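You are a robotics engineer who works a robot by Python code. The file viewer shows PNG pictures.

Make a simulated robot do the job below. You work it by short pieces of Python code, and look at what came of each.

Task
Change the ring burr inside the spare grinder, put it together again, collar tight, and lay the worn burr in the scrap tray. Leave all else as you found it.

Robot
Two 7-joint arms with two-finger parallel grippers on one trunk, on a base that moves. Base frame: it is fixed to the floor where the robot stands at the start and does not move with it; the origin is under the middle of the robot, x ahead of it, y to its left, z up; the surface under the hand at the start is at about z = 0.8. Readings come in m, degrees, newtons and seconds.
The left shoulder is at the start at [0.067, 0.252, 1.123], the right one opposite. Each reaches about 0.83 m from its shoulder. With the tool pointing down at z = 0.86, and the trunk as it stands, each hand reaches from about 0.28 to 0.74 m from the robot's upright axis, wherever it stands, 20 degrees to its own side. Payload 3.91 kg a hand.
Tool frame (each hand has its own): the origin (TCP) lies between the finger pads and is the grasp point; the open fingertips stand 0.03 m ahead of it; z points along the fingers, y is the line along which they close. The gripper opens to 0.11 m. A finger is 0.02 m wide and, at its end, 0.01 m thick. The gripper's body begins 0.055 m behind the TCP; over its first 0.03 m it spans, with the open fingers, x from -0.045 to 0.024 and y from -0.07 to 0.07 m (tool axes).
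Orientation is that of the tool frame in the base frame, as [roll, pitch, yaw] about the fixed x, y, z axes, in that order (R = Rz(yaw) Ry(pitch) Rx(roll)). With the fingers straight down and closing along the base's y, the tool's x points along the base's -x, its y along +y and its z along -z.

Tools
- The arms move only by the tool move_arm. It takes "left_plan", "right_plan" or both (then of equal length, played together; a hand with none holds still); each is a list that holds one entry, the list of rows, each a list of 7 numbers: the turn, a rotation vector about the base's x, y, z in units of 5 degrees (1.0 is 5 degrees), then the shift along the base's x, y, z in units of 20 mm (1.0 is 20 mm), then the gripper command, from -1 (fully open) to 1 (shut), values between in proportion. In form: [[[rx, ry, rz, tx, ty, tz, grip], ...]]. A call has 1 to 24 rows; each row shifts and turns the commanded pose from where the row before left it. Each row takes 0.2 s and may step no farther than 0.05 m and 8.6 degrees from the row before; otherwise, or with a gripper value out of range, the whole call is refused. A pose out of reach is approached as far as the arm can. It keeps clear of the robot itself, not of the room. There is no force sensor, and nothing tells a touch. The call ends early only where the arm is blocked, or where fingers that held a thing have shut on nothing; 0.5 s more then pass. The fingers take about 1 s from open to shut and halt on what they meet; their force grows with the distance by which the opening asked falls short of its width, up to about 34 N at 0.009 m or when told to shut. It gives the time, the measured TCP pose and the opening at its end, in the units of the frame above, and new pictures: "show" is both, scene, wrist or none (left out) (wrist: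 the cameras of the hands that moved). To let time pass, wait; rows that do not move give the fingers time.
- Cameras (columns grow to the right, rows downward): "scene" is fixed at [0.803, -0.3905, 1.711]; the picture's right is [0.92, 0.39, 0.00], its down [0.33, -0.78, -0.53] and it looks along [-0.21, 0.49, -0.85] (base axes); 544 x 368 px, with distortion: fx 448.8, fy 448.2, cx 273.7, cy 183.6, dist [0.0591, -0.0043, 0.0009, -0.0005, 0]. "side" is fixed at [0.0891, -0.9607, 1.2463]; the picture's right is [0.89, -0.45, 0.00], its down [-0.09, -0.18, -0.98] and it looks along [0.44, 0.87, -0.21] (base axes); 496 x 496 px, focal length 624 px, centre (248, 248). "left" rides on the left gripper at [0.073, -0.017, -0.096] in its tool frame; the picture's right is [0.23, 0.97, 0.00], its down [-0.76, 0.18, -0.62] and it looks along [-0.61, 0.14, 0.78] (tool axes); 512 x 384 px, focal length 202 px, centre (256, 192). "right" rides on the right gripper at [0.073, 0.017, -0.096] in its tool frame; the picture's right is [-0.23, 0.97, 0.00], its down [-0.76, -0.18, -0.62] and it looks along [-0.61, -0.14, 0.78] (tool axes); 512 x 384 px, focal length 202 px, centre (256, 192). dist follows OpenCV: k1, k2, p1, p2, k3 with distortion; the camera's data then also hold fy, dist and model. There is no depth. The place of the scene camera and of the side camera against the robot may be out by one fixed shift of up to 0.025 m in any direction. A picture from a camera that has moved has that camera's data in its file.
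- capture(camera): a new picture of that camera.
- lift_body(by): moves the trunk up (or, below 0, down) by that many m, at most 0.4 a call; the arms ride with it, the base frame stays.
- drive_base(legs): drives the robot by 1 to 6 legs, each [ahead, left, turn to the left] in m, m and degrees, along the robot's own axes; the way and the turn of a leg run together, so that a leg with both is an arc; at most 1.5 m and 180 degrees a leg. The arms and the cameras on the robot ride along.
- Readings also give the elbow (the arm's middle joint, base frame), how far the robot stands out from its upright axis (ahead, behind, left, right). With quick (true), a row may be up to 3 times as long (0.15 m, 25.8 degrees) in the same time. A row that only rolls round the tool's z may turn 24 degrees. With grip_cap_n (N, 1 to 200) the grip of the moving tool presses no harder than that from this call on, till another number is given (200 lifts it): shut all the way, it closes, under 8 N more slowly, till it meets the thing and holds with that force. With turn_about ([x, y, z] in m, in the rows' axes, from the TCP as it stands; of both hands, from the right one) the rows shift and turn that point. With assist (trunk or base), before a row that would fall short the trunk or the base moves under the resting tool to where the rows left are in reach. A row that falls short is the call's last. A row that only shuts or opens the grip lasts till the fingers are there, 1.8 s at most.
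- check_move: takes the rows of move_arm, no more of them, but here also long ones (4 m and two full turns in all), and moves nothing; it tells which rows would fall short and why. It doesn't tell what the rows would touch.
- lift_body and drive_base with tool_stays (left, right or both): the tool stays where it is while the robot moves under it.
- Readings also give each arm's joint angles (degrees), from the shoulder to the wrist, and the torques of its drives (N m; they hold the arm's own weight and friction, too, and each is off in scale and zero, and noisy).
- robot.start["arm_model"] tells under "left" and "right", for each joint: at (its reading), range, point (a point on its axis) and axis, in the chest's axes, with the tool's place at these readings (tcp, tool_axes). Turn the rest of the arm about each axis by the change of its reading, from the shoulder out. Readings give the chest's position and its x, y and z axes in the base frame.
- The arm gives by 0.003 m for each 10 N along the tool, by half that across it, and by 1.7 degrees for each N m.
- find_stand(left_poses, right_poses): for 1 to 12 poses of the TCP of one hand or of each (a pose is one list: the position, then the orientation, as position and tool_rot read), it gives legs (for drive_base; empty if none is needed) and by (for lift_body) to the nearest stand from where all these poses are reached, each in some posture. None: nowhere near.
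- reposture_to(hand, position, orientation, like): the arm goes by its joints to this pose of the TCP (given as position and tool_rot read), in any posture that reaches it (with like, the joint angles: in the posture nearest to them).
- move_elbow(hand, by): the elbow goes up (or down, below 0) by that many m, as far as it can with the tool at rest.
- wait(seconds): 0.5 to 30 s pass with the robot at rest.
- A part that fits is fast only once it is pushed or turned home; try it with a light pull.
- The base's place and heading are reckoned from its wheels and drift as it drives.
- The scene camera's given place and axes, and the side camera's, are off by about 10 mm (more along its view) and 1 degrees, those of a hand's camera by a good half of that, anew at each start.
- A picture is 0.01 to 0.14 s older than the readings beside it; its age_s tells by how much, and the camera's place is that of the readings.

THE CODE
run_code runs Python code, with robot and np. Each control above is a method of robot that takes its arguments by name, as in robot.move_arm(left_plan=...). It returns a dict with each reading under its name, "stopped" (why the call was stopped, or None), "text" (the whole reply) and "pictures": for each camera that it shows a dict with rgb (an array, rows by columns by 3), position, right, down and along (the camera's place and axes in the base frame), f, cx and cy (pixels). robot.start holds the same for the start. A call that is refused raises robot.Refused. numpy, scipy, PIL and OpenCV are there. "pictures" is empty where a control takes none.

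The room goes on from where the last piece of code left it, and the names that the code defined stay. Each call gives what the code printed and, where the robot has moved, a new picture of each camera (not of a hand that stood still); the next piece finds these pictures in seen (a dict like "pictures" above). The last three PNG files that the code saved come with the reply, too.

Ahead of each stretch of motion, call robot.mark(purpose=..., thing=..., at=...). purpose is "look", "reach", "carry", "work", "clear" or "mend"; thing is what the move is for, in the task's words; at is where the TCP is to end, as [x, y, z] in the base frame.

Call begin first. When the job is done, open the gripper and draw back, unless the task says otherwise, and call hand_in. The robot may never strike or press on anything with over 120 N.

Request:
begin()

```text
The code runs in /workdir/runs/start0.
time_s: 0.0
left_position: [0.4465, 0.1501, 1.1217]
left_tool_rot: [180.0, 0.1, 180.0]
left_opening: 0.1105
left_joint angles: [133.8, 35.8, -76.4, 105.6, -70.6, 107.9, -105.4]
left_joint torques: [16.33, -0.83, 8.29, -1.8, -0.11, -0.01, 0.04]
left_elbow: [0.3404, 0.425, 1.211]
right_position: [0.4034, -0.1541, 1.1255]
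right_tool_rot: [180.0, 0.1, 179.9]
right_opening: 0.1102
right_joint angles: [133.7, 38.2, -73.3, 113.9, -66.9, 108.1, -98.5]
right_joint torques: [14.79, -1.37, 7.37, -3.52, -0.09, -0.02, -0.25]
right_elbow: [0.334, -0.4355, 1.2055]
trunk travel left (down, up): [-0.387, 0.127]
robot x, y, heading: [-0.0013, -0.0044, -0.0]
stands out: [0.491, 0.296, 0.492, 0.506]
chest position: [0.049, 0.0003, 1.1319]
chest axes: [[0.8834, 0.0, -0.4686], [0.0, 1.0, 0.0], [0.4686, 0.0, 0.8834]]
at 0 s; pictures: scene, right, left, side
```

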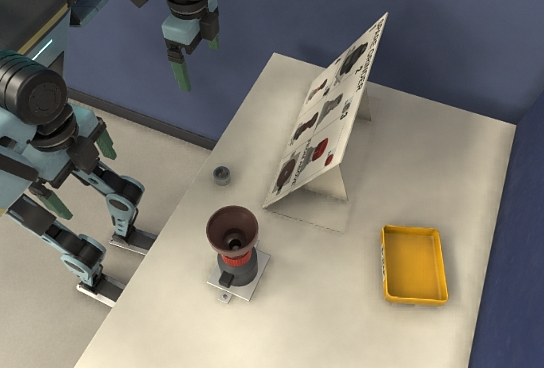

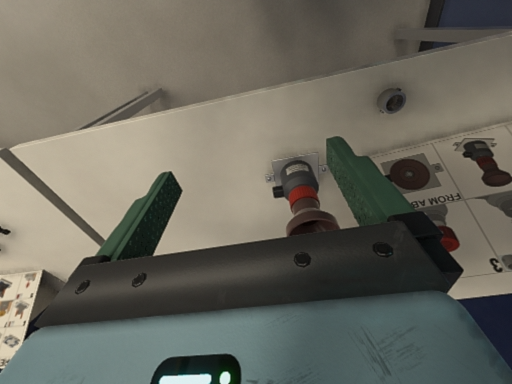

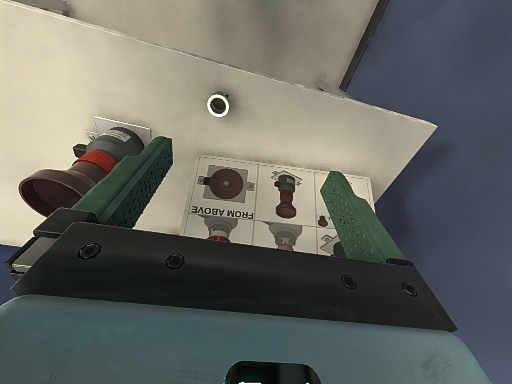

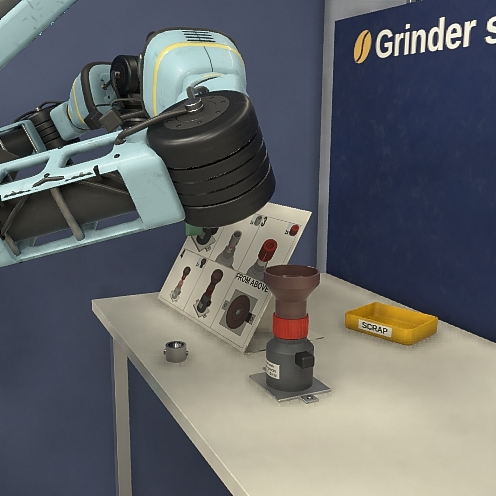

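```python
from PIL import Image
import cv2
print(robot.start.keys())
P=robot.start['pictures']
for k,v in P.items():
    print(k,{a:b for a,b in v.items() if a!='rgb'})
def crop(img,box,s,name):
    im=Image.fromarray(np.asarray(img).astype(np.uint8)).crop(box)
    im=im.resize((im.width*s,im.height*s),Image.LANCZOS); im.save(name); return im
crop(P['side']['rgb'],(140,190,350,420),5,'a.png')
crop(P['scene']['rgb'],(180,0,400,320),4,'b.png')
im=crop(P['left']['rgb'],(0,80,400,270),3,'c.png'); im.rotate(180).save('c.png')
print(robot.start['arm_model'])
```

```text
dict_keys(['stopped', 'text', 'time_s', 'left_position', 'left_tool_rot', 'left_opening', 'left_joint angles', 'left_joint torques', 'left_elbow', 'right_position', 'right_tool_rot', 'right_opening', 'right_joint angles', 'right_joint torques', 'right_elbow', 'trunk travel left (down, up)', 'robot x, y, heading', 'stands out', 'chest position', 'chest axes', 'pictures', 'arm_model'])
scene {'position': array([ 0.803 , -0.3905,  1.711 ]), 'right': array([0.9198, 0.3924, 0.    ]), 'down': array([ 0.3325, -0.7792, -0.5313]), 'along': array([-0.2085,  0.4887, -0.8472]), 'f': 448.8, 'cx': 273.7, 'cy': 183.6, 'fy': 448.2, 'dist': array([ 0.0591, -0.0043,  0.0009, -0.0005,  0.    ]), 'model': 'radial', 'age_s': 0.107}
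right {'position': array([ 0.3326, -0.1381,  1.2212]), 'right': array([0.2277, 0.9737, 0.0025]), 'down': array([ 0.7608, -0.1796,  0.6236]), 'along': array([ 0.6077, -0.1401, -0.7817]), 'f': 201.8, 'cx': 256.0, 'cy': 192.0, 'age_s': 0.037}
left {'position': array([0.3736, 0.1359, 1.2171]), 'right': array([-2.284e-01,  9.736e-01, -7.000e-04]), 'down': array([0.7606, 0.1788, 0.6241]), 'along': array([ 0.6078,  0.1419, -0.7813]), 'f': 201.8, 'cx': 256.0, 'cy': 192.0, 'age_s': 0.037}
side {'position': array([ 0.0891, -0.9607,  1.2463]), 'right': array([ 0.891 , -0.4539,  0.    ]), 'down': array([-0.0938, -0.1842, -0.9784]), 'along': array([ 0.4441,  0.8718, -0.2067]), 'f': 624.5, 'cx': 248.0, 'cy': 248.0, 'age_s': 0.071}
{'left': {'at': [133.76, 35.75, -76.38, 105.65, -70.62, 107.87, -105.42], 'range': [[-66.0, 170.0], [-23.0, 147.0], [-147.0, 147.0], [2.0, 144.0], [-164.0, 164.0], [-115.0, 115.0], [-172.0, 172.0]], 'point': [[0.02, 0.182, 0.0], [0.02, 0.252, 0.0], [0.0785, 0.3103, 0.056], [0.2225, 0.4228, 0.2037], [0.2493, 0.3431, 0.2628], [0.266, 0.1516, 0.3444], [0.2918, 0.1515, 0.2958]], 'axis': [[0.0, -1.0, 0.0], [-0.6916, 0.0, 0.7223], [-0.5862, -0.5843, -0.5613], [0.7715, -0.1911, -0.6069], [-0.0801, 0.9171, -0.3905], [0.8514, 0.2667, 0.4517], [-0.4688, 0.0007, 0.8833]], 'slides': [False, False, False, False, False, False, False], 'tcp': [0.3551, 0.1514, 0.1766], 'tool_axes': [[-0.8833, -0.0008, -0.4688], [-0.0004, 1.0, -0.001], [0.4688, -0.0007, -0.8833]]}, 'right': {'at': [133.67, 38.21, -73.28, 113.93, -66.94, 108.14, -98.52], 'range': [[-66.0, 170.0], [-23.0, 147.0], [-147.0, 147.0], [2.0, 144.0], [-164.0, 164.0], [-115.0, 115.0], [-172.0, 172.0]], 'point': [[0.02, -0.182, 0.0], [0.02, -0.252, 0.0], [0.0767, -0.3138, 0.0542], [0.216, -0.4353, 0.1991], [0.2324, -0.3508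, 0.2553], [0.2282, -0.1547, 0.3271], [0.254, -0.1546, 0.2785]], 'axis': [[0.0, -1.0, 0.0], [0.6905, 0.0, -0.7234], [0.5684, -0.6186, 0.5425], [-0.79, -0.226, 0.5699], [-0.0204, 0.9388, 0.344], [-0.8733, 0.1508, -0.4633], [0.4689, 0.0021, -0.8832]], 'slides': [False, False, False, False, False, False, False], 'tcp': [0.3173, -0.1543, 0.1593], 'tool_axes': [[-0.8832, 0.0026, -0.4689], [0.0013, 1.0, 0.0031], [0.4689, 0.0021, -0.8832]]}}
at 0 s; pictures: a.png, b.png, c.png
```

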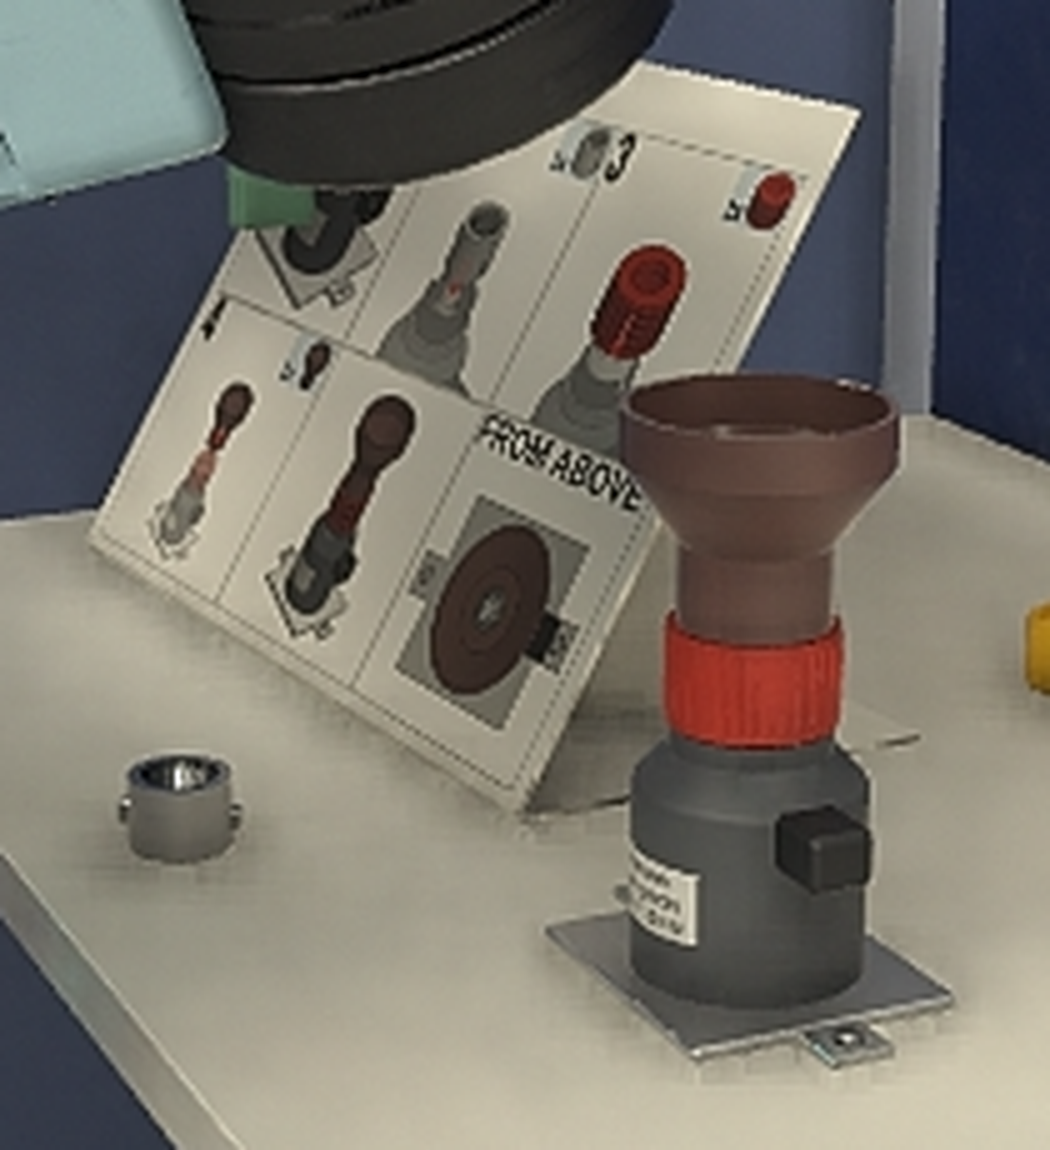

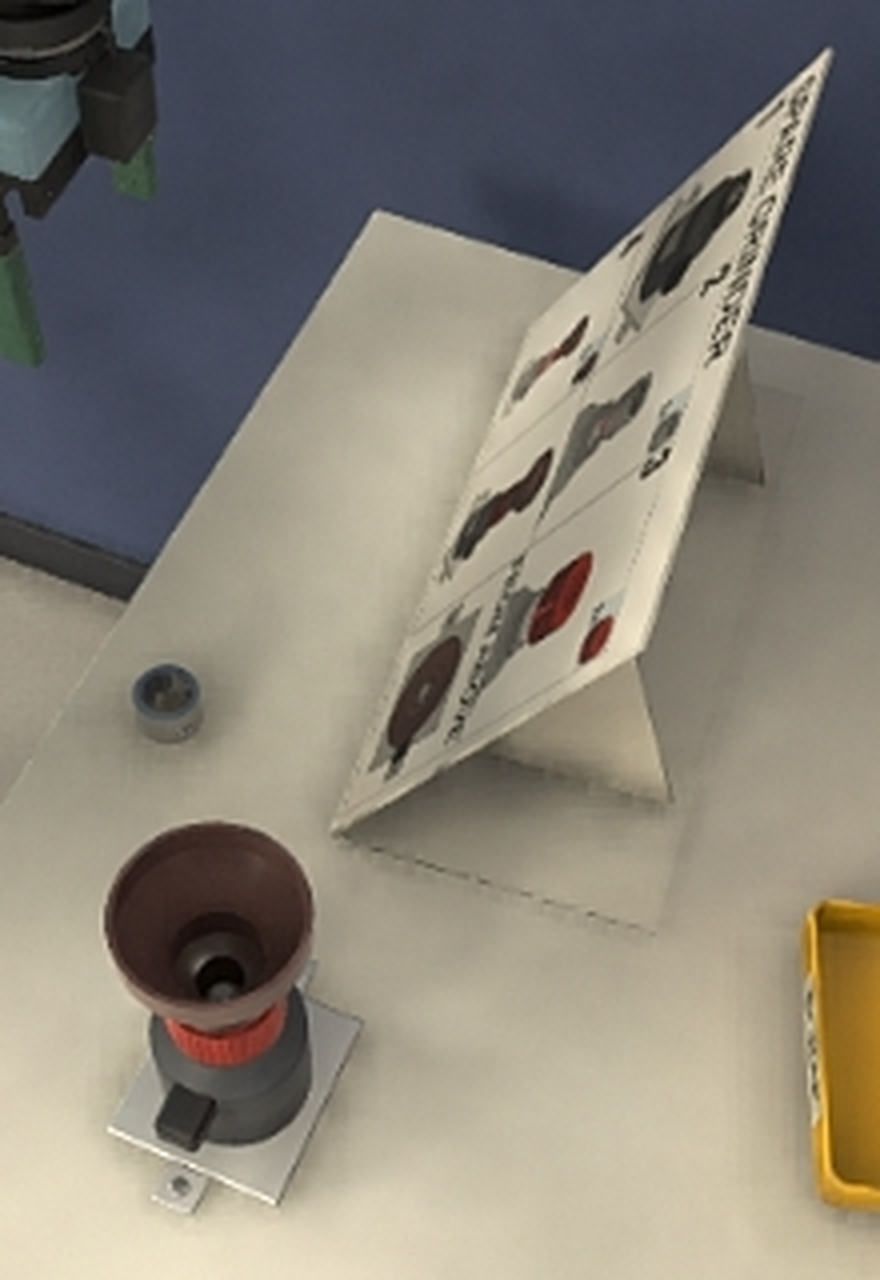

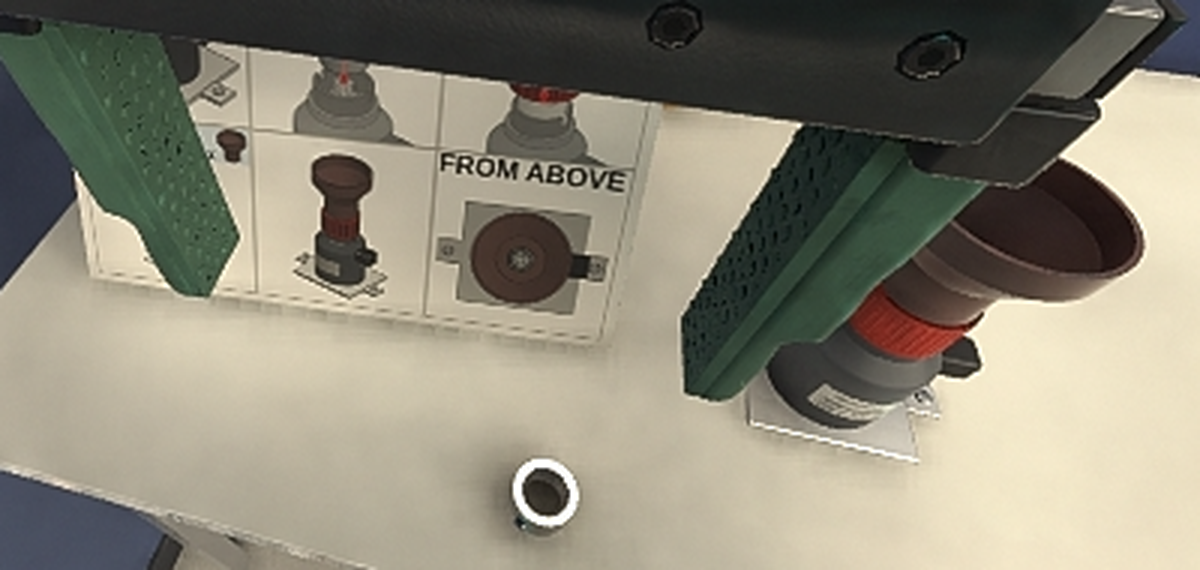

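```python
from scipy.spatial.transform import Rotation as Rot
def ray(c,uv):
    u,v=uv
    if 'dist' in c:
        K=np.array([[c['f'],0,c['cx']],[0,c['fy'],c['cy']],[0,0,1]])
        x,y=cv2.undistortPoints(np.array([[[u,v]]],float),K,np.array(c['dist']))[0,0]
    else: x,y=(u-c['cx'])/c['f'],(v-c['cy'])/c['f']
    d=np.array(c['along'])+x*np.array(c['right'])+y*np.array(c['down'])
    return np.array(c['position']),d/np.linalg.norm(d)
def proj(c,p):
    p=np.atleast_2d(p)-c['position']
    X=np.stack([p@c['right'],p@c['down'],p@c['along']],1)
    if 'dist' in c:
        K=np.array([[c['f'],0,c['cx']],[0,c['fy'],c['cy']],[0,0,1]])
        return cv2.projectPoints(X,np.zeros(3),np.zeros(3),K,np.array(c['dist']))[0][:,0]
    return np.stack([c['cx']+c['f']*X[:,0]/X[:,2],c['cy']+c['f']*X[:,1]/X[:,2]],1)
def onz(c,uv,z):
    o,d=ray(c,uv); return o+d*(z-o[2])/d[2]
def tri(obs):
    A=np.zeros((3,3));b=np.zeros(3)
    rs=[ray(c,uv) for c,uv in obs]
    for o,d in rs:
        M=np.eye(3)-np.outer(d,d);A+=M;b+=M@o
    p=np.linalg.solve(A,b)
    return p,[round(float(np.linalg.norm(np.cross(p-o,d))),4) for o,d in rs]
def avg(cam,n=8):
    L=[robot.capture(camera=cam)['pictures'][cam] for _ in range(n)]
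    c=dict(L[-1]); c['rgb']=np.mean([l['rgb'].astype(float) for l in L],0); return c
A0={k:avg(k) for k in ['scene','side','left','right']}
np.set_printoptions(precision=4,suppress=True)
print('burr top',tri([(A0['scene'],(221.8,172.3)),(A0['side'],(176,344.5)),(A0['left'],(218,105)),(A0['right'],(396,101))]))
print('hopper top',tri([(A0['scene'],(232.5,228.5)),(A0['side'],(292,271)),(A0['left'],(56,196))]))
print('screw',tri([(A0['scene'],(225,296.3)),(A0['side'],(309.4,398)),(A0['left'],(92,137)),(A0['right'],(270,178))]))
def rect(c,quad,W,H,name):
    Hm=cv2.getPerspectiveTransform(np.float32(quad),np.float32([[0,0],[W,0],[W,H],[0,H]]))
    o=cv2.warpPerspective(c['rgb'].astype(np.float32),Hm,(W,H),flags=cv2.INTER_LANCZOS4)
    Image.fromarray(np.clip(o,0,255).astype(np.uint8)).save(name)
rect(A0['scene'],[(387.3,11.5),(339.5,163.5),(263,208),(312,82)],1200,900,'a.png')
rect(A0['side'],[(206,196),(312,212),(244,353),(158,298)],1200,900,'b.png')
im=crop(A0['right']['rgb'],(240,60,512,310),4,'c.png'); im.rotate(180).save('c.png')
```

```text
burr top (array([0.4784, 0.0897, 0.8364]), [0.0136, 0.0114, 0.0122, 0.0085])
hopper top (array([ 0.6065, -0.0961,  1.    ]), [0.0082, 0.0065, 0.0058])
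screw (array([ 0.6097, -0.1638,  0.8103]), [0.0132, 0.013, 0.0135, 0.0072])
at 0 s; pictures: a.png, b.png, c.png
```

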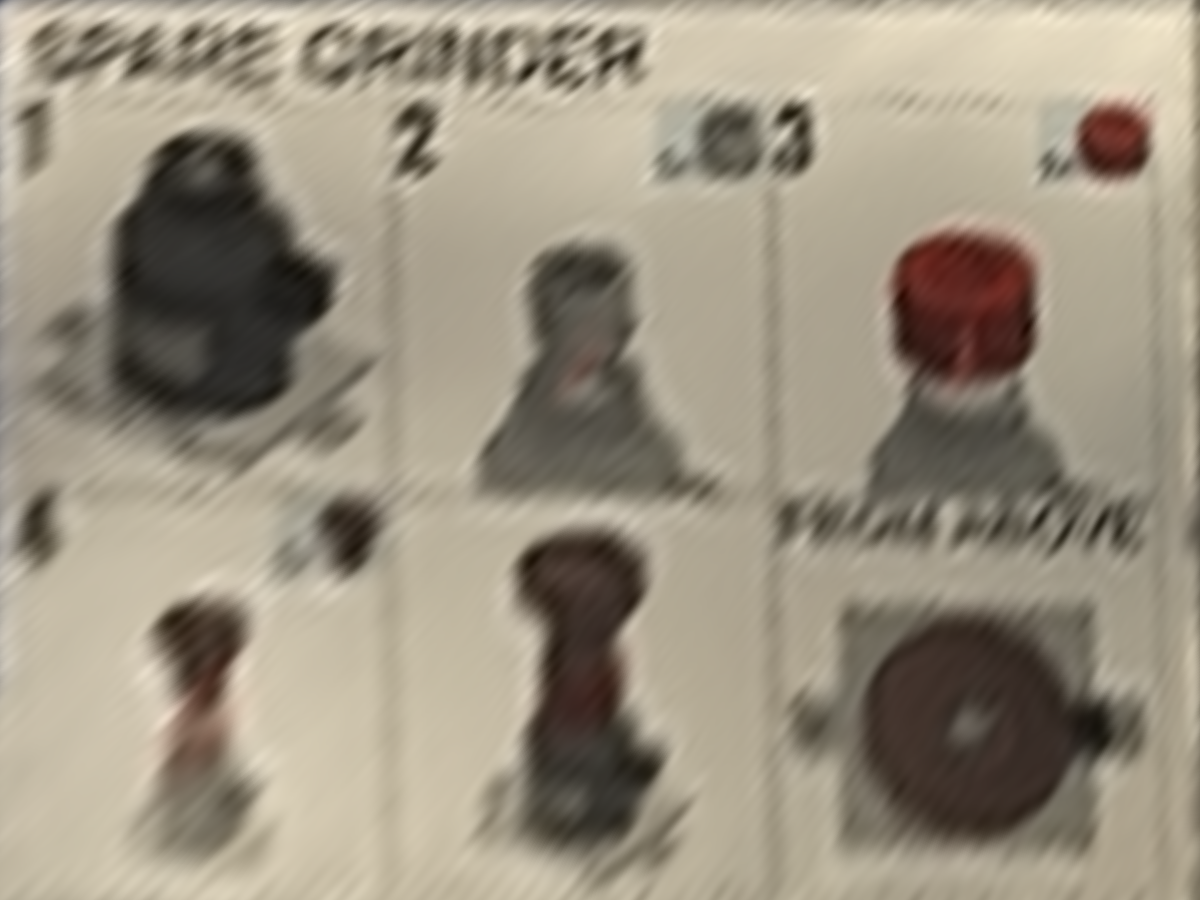

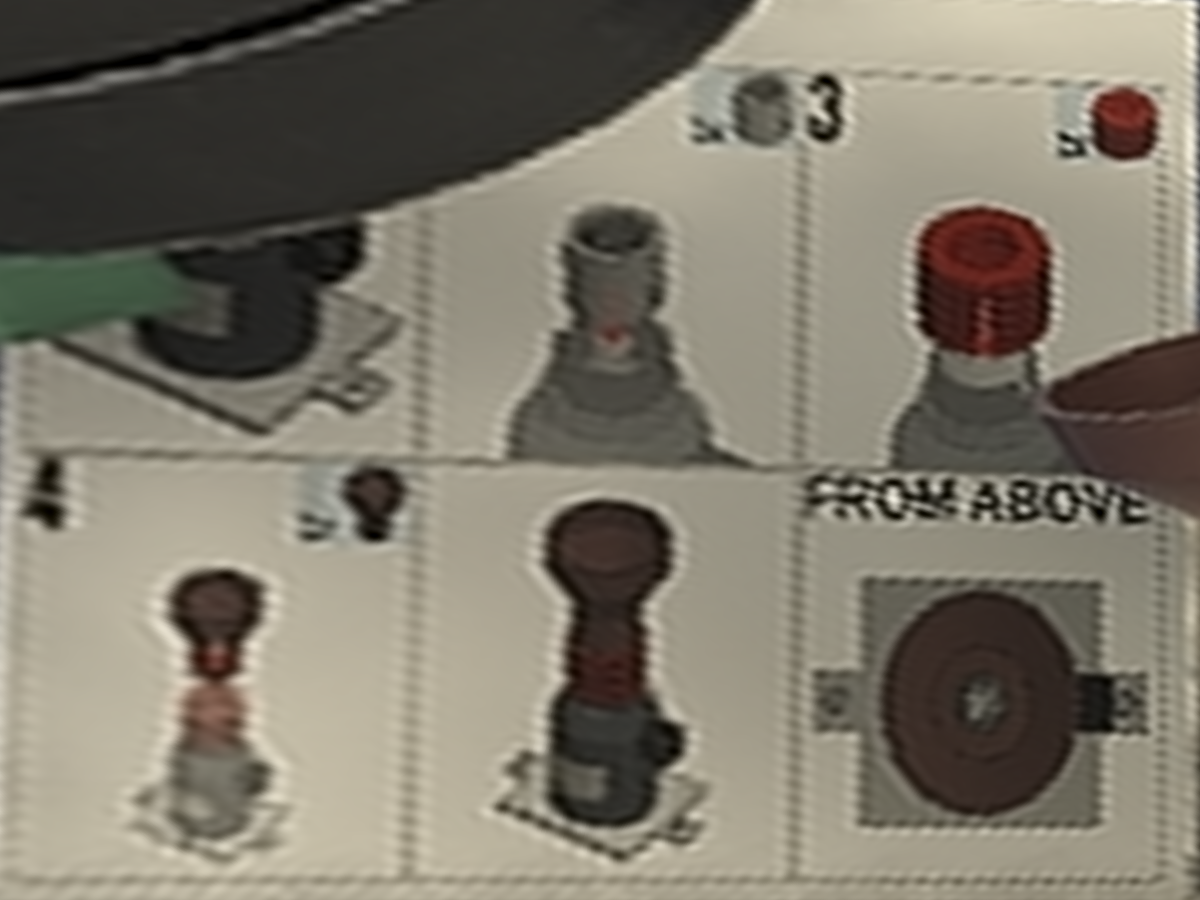

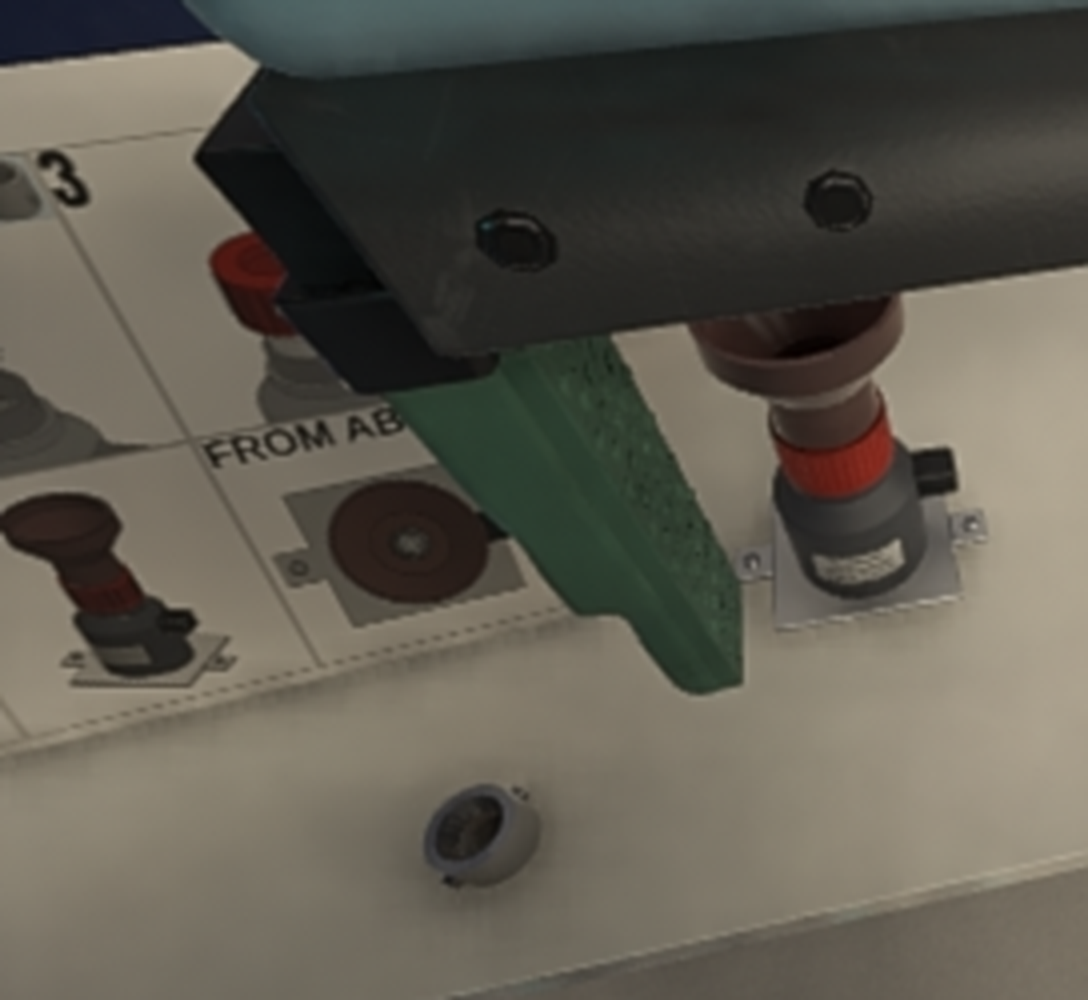

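```python
from PIL import ImageDraw
def zoom(c,box,s,name=None,pts=None,curves=None,gain=1.0,gamma=1.0,grid=10):
    img=c['rgb'] if isinstance(c,dict) else c
    a=np.clip((np.asarray(img,float)/255*gain),0,1)**gamma*255
    im=Image.fromarray(a.astype(np.uint8)).crop(box)
    im=im.resize((im.width*s,im.height*s),Image.BICUBIC)
    d=ImageDraw.Draw(im)
    f=lambda u,v:((u-box[0])*s,(v-box[1])*s)
    if grid:
        for u in range((box[0]//grid+1)*grid,box[2],grid):
            x=(u-box[0])*s; d.line([(x,0),(x,8)],fill=(255,255,0)); d.text((x+2,8),str(u),fill=(0,255,255))
            for v in range((box[1]//grid+1)*grid,box[3],grid):
                y=(v-box[1])*s; d.point([(x,y),(x+1,y),(x,y+1),(x-1,y),(x,y-1)],fill=(0,255,255))
        for v in range((box[1]//grid+1)*grid,box[3],grid):
            y=(v-box[1])*s; d.line([(0,y),(8,y)],fill=(255,255,0)); d.text((10,y-5),str(v),fill=(0,255,255))
    if pts is not None:
        for u,v in pts:
            x,y=f(u,v); d.line([(x-5,y),(x+5,y)],fill=(255,0,255)); d.line([(x,y-5),(x,y+5)],fill=(255,0,255))
    if curves is not None:
        for cu in curves: d.line([f(u,v) for u,v in cu],fill=(0,255,0))
    if name: im.save(name)
    return im
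zoom(A0['scene'],(190,195,290,315),9,'a.png')
zoom(A0['side'],(235,255,345,415),7,'b.png')
zoom(A0['right'],(255,125,365,245),9,'c.png',gain=1.4)
```

```text
at 0 s; pictures: a.png, b.png, c.png
```

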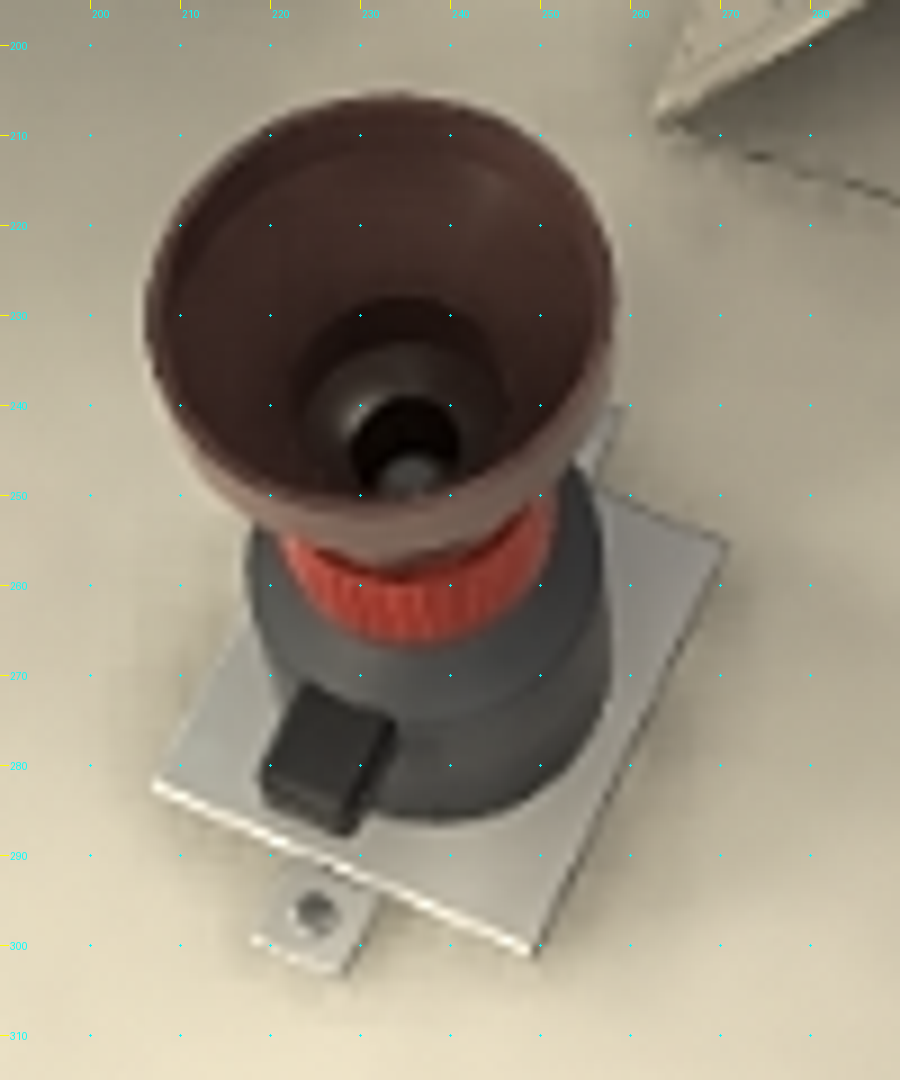

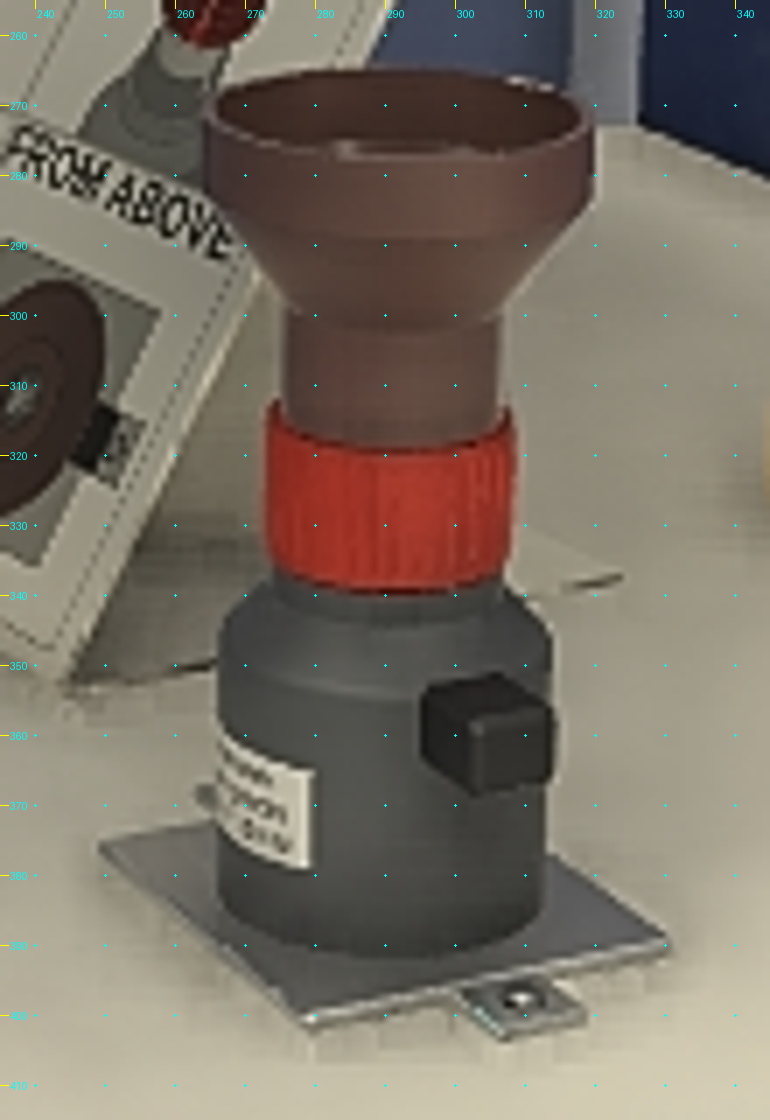

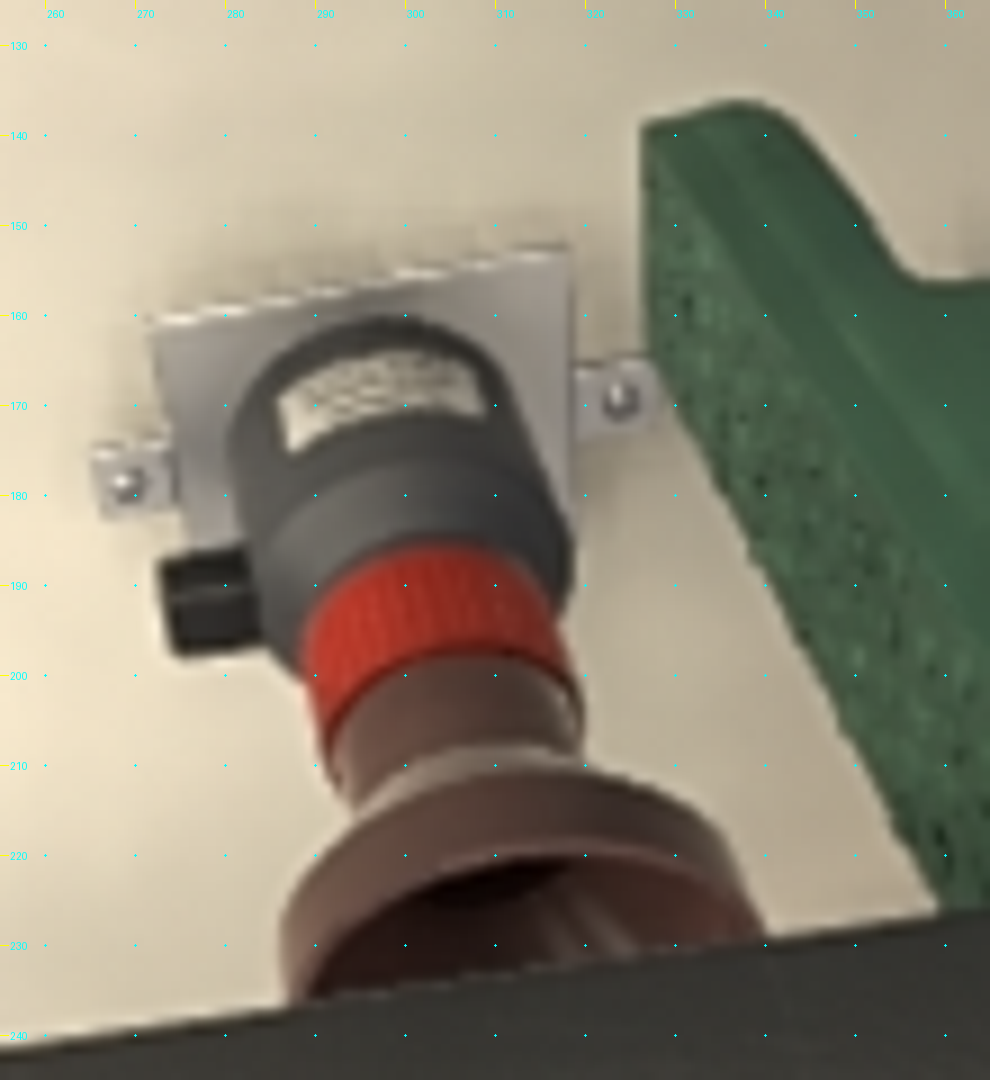

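```python
zoom(A0['left'],(10,85,240,225),6,'a.png')
zoom(A0['left'],(290,100,450,240),7,'b.png')
ims=[zoom(A0['left'],(195,82,240,127),12),zoom(A0['right'],(370,80,415,125),12,gain=1.5),zoom(A0['scene'],(200,153,245,198),12),zoom(A0['side'],(154,328,199,373),12)]
def tile(ims,n,name):
    w=max(i.width for i in ims);h=max(i.height for i in ims)
    o=Image.new('RGB',(w*n,h*((len(ims)+n-1)//n)))
    for k,i in enumerate(ims): o.paste(i,((k%n)*w,(k//n)*h))
    o.save(name)
tile(ims,2,'c.png')
```

```text
at 0 s; pictures: a.png, b.png, c.png
```

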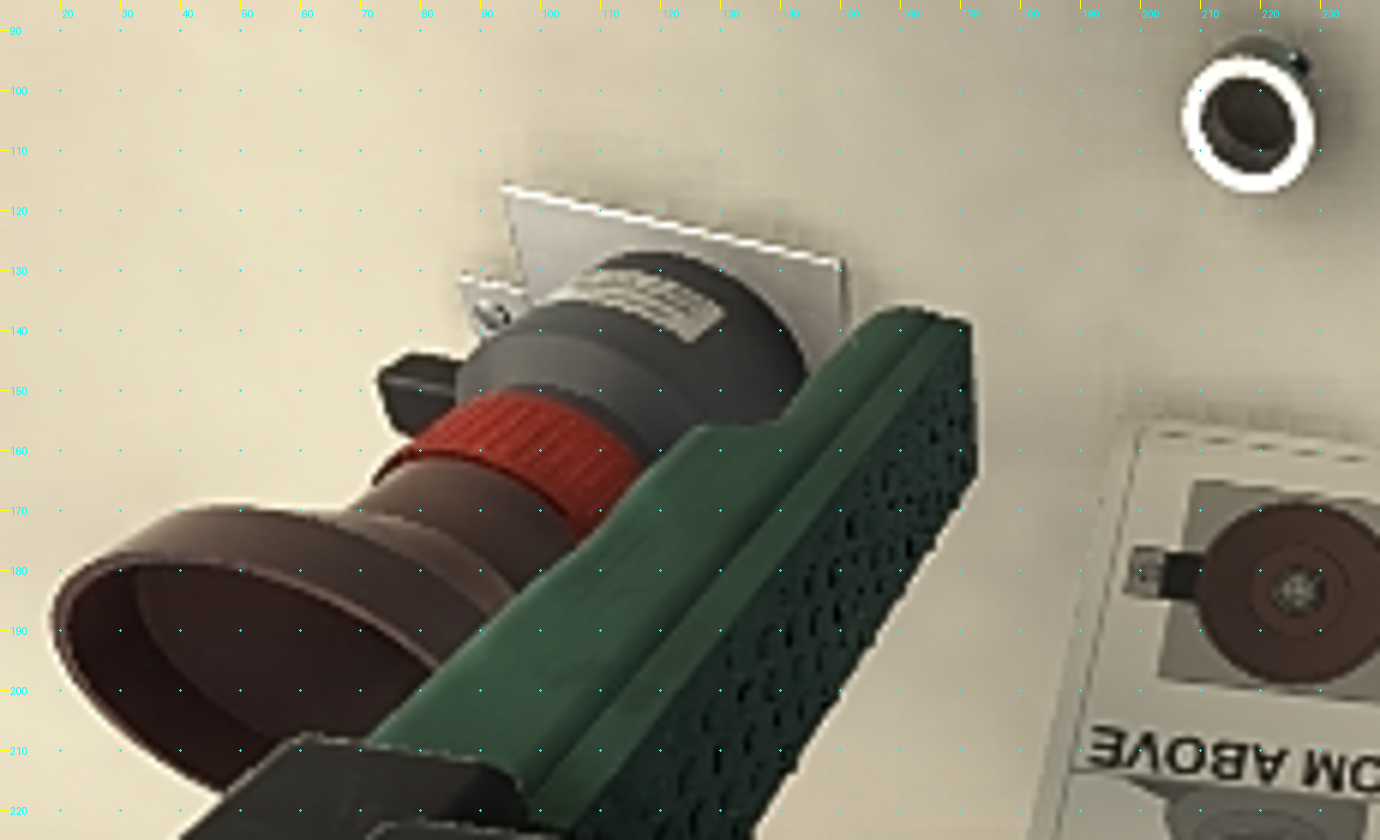

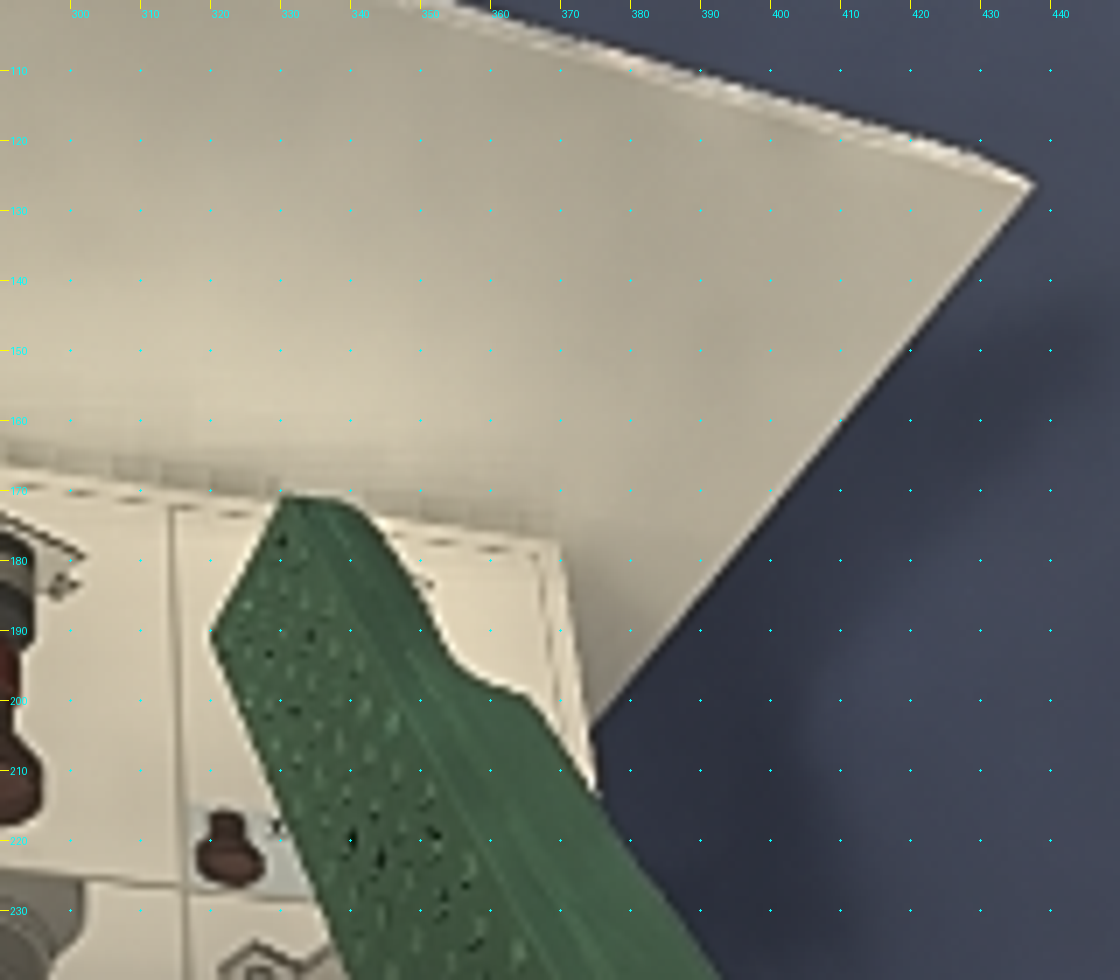

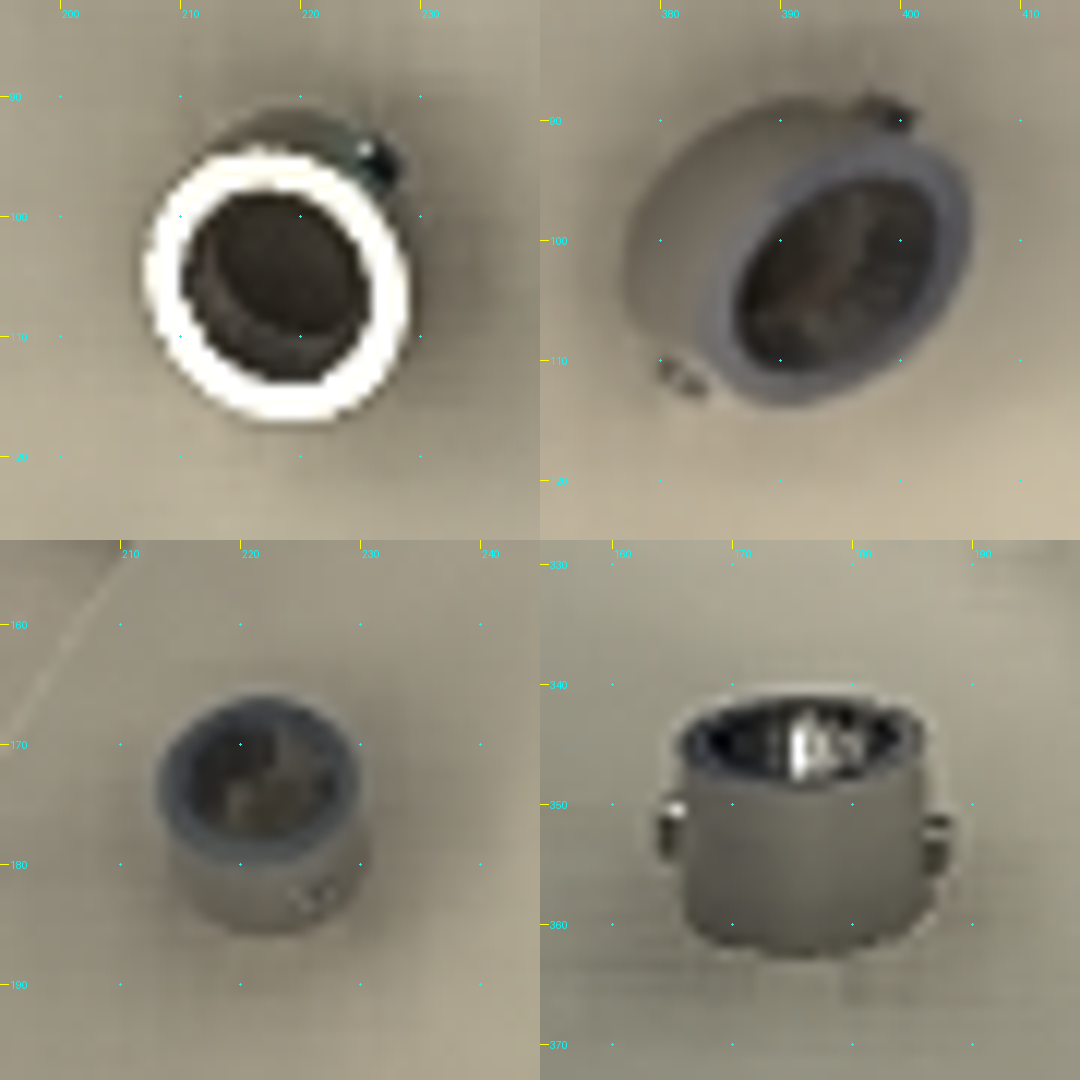

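```python
S0=robot.start
def pose(r,h): return np.array(r[h+'_position'],float),Rot.from_euler('xyz',r[h+'_tool_rot'],degrees=True).as_matrix()
def tips(r,h,w=0.01):
    p,R=pose(r,h);o=r[h+'_opening']/2
    return np.array([p+R@np.array([a*w,b*o,0.03]) for b in(-1,1) for a in (1,-1)])
for h in['left','right']:
    print(h,proj(A0[h],tips(S0,h)),proj(A0['scene'],tips(S0,h)))
    p,R=pose(S0,h); print(R.T@(A0[h]['position']-p),R.T@A0[h]['right'],R.T@A0[h]['down'],R.T@A0[h]['along'])
ims=[zoom(A0['right'],(150,160,200,210),9,gain=1.4,pts=proj(A0['right'],tips(S0,'right'))),zoom(A0['right'],(310,125,360,175),9,gain=1.4,pts=proj(A0['right'],tips(S0,'right'))),
zoom(A0['right'],(360,135,410,185),9,gain=1.4),zoom(A0['right'],(410,135,460,185),9,gain=1.4),
zoom(A0['scene'],(250,30,300,80),9),zoom(A0['side'],(70,275,120,325),9),zoom(A0['side'],(140,275,190,325),9),zoom(A0['side'],(210,285,260,335),9),zoom(A0['scene'],(260,150,310,200),9)]
tile(ims,3,'a.png')
zoom(A0['scene'],(150,10,240,100),10,'b.png',pts=proj(A0['scene'],tips(S0,'left')),gain=1.5)
zoom(A0['scene'],(35,125,135,225),10,'c.png',pts=proj(A0['scene'],tips(S0,'right')),gain=1.3)
```

```text
left [[172.0519 133.621 ]
 [172.7278 160.1528]
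 [329.6533 167.1748]
 [318.182  188.5056]] [[194.875   91.8387]
 [204.4588  95.0016]
 [221.4743  53.8237]
 [230.5943  56.6292]]
[ 0.0727 -0.0142 -0.0955] [0.2284 0.9736 0.0003] [-0.7617  0.1788 -0.6228] [-0.6064  0.1419  0.7824]
right [[178.5724 165.0185]
 [190.3439 186.658 ]
 [336.2842 131.2987]
 [335.8487 158.1553]] [[ 74.0352 215.9892]
 [ 85.1046 220.5084]
 [115.4227 161.7918]
 [125.8258 165.7142]]
[ 0.0707  0.0159 -0.0958] [-0.226   0.9741 -0.0021] [-0.7622 -0.1783 -0.6223] [-0.6066 -0.139   0.7828]
at 0 s; pictures: a.png, b.png, c.png
```

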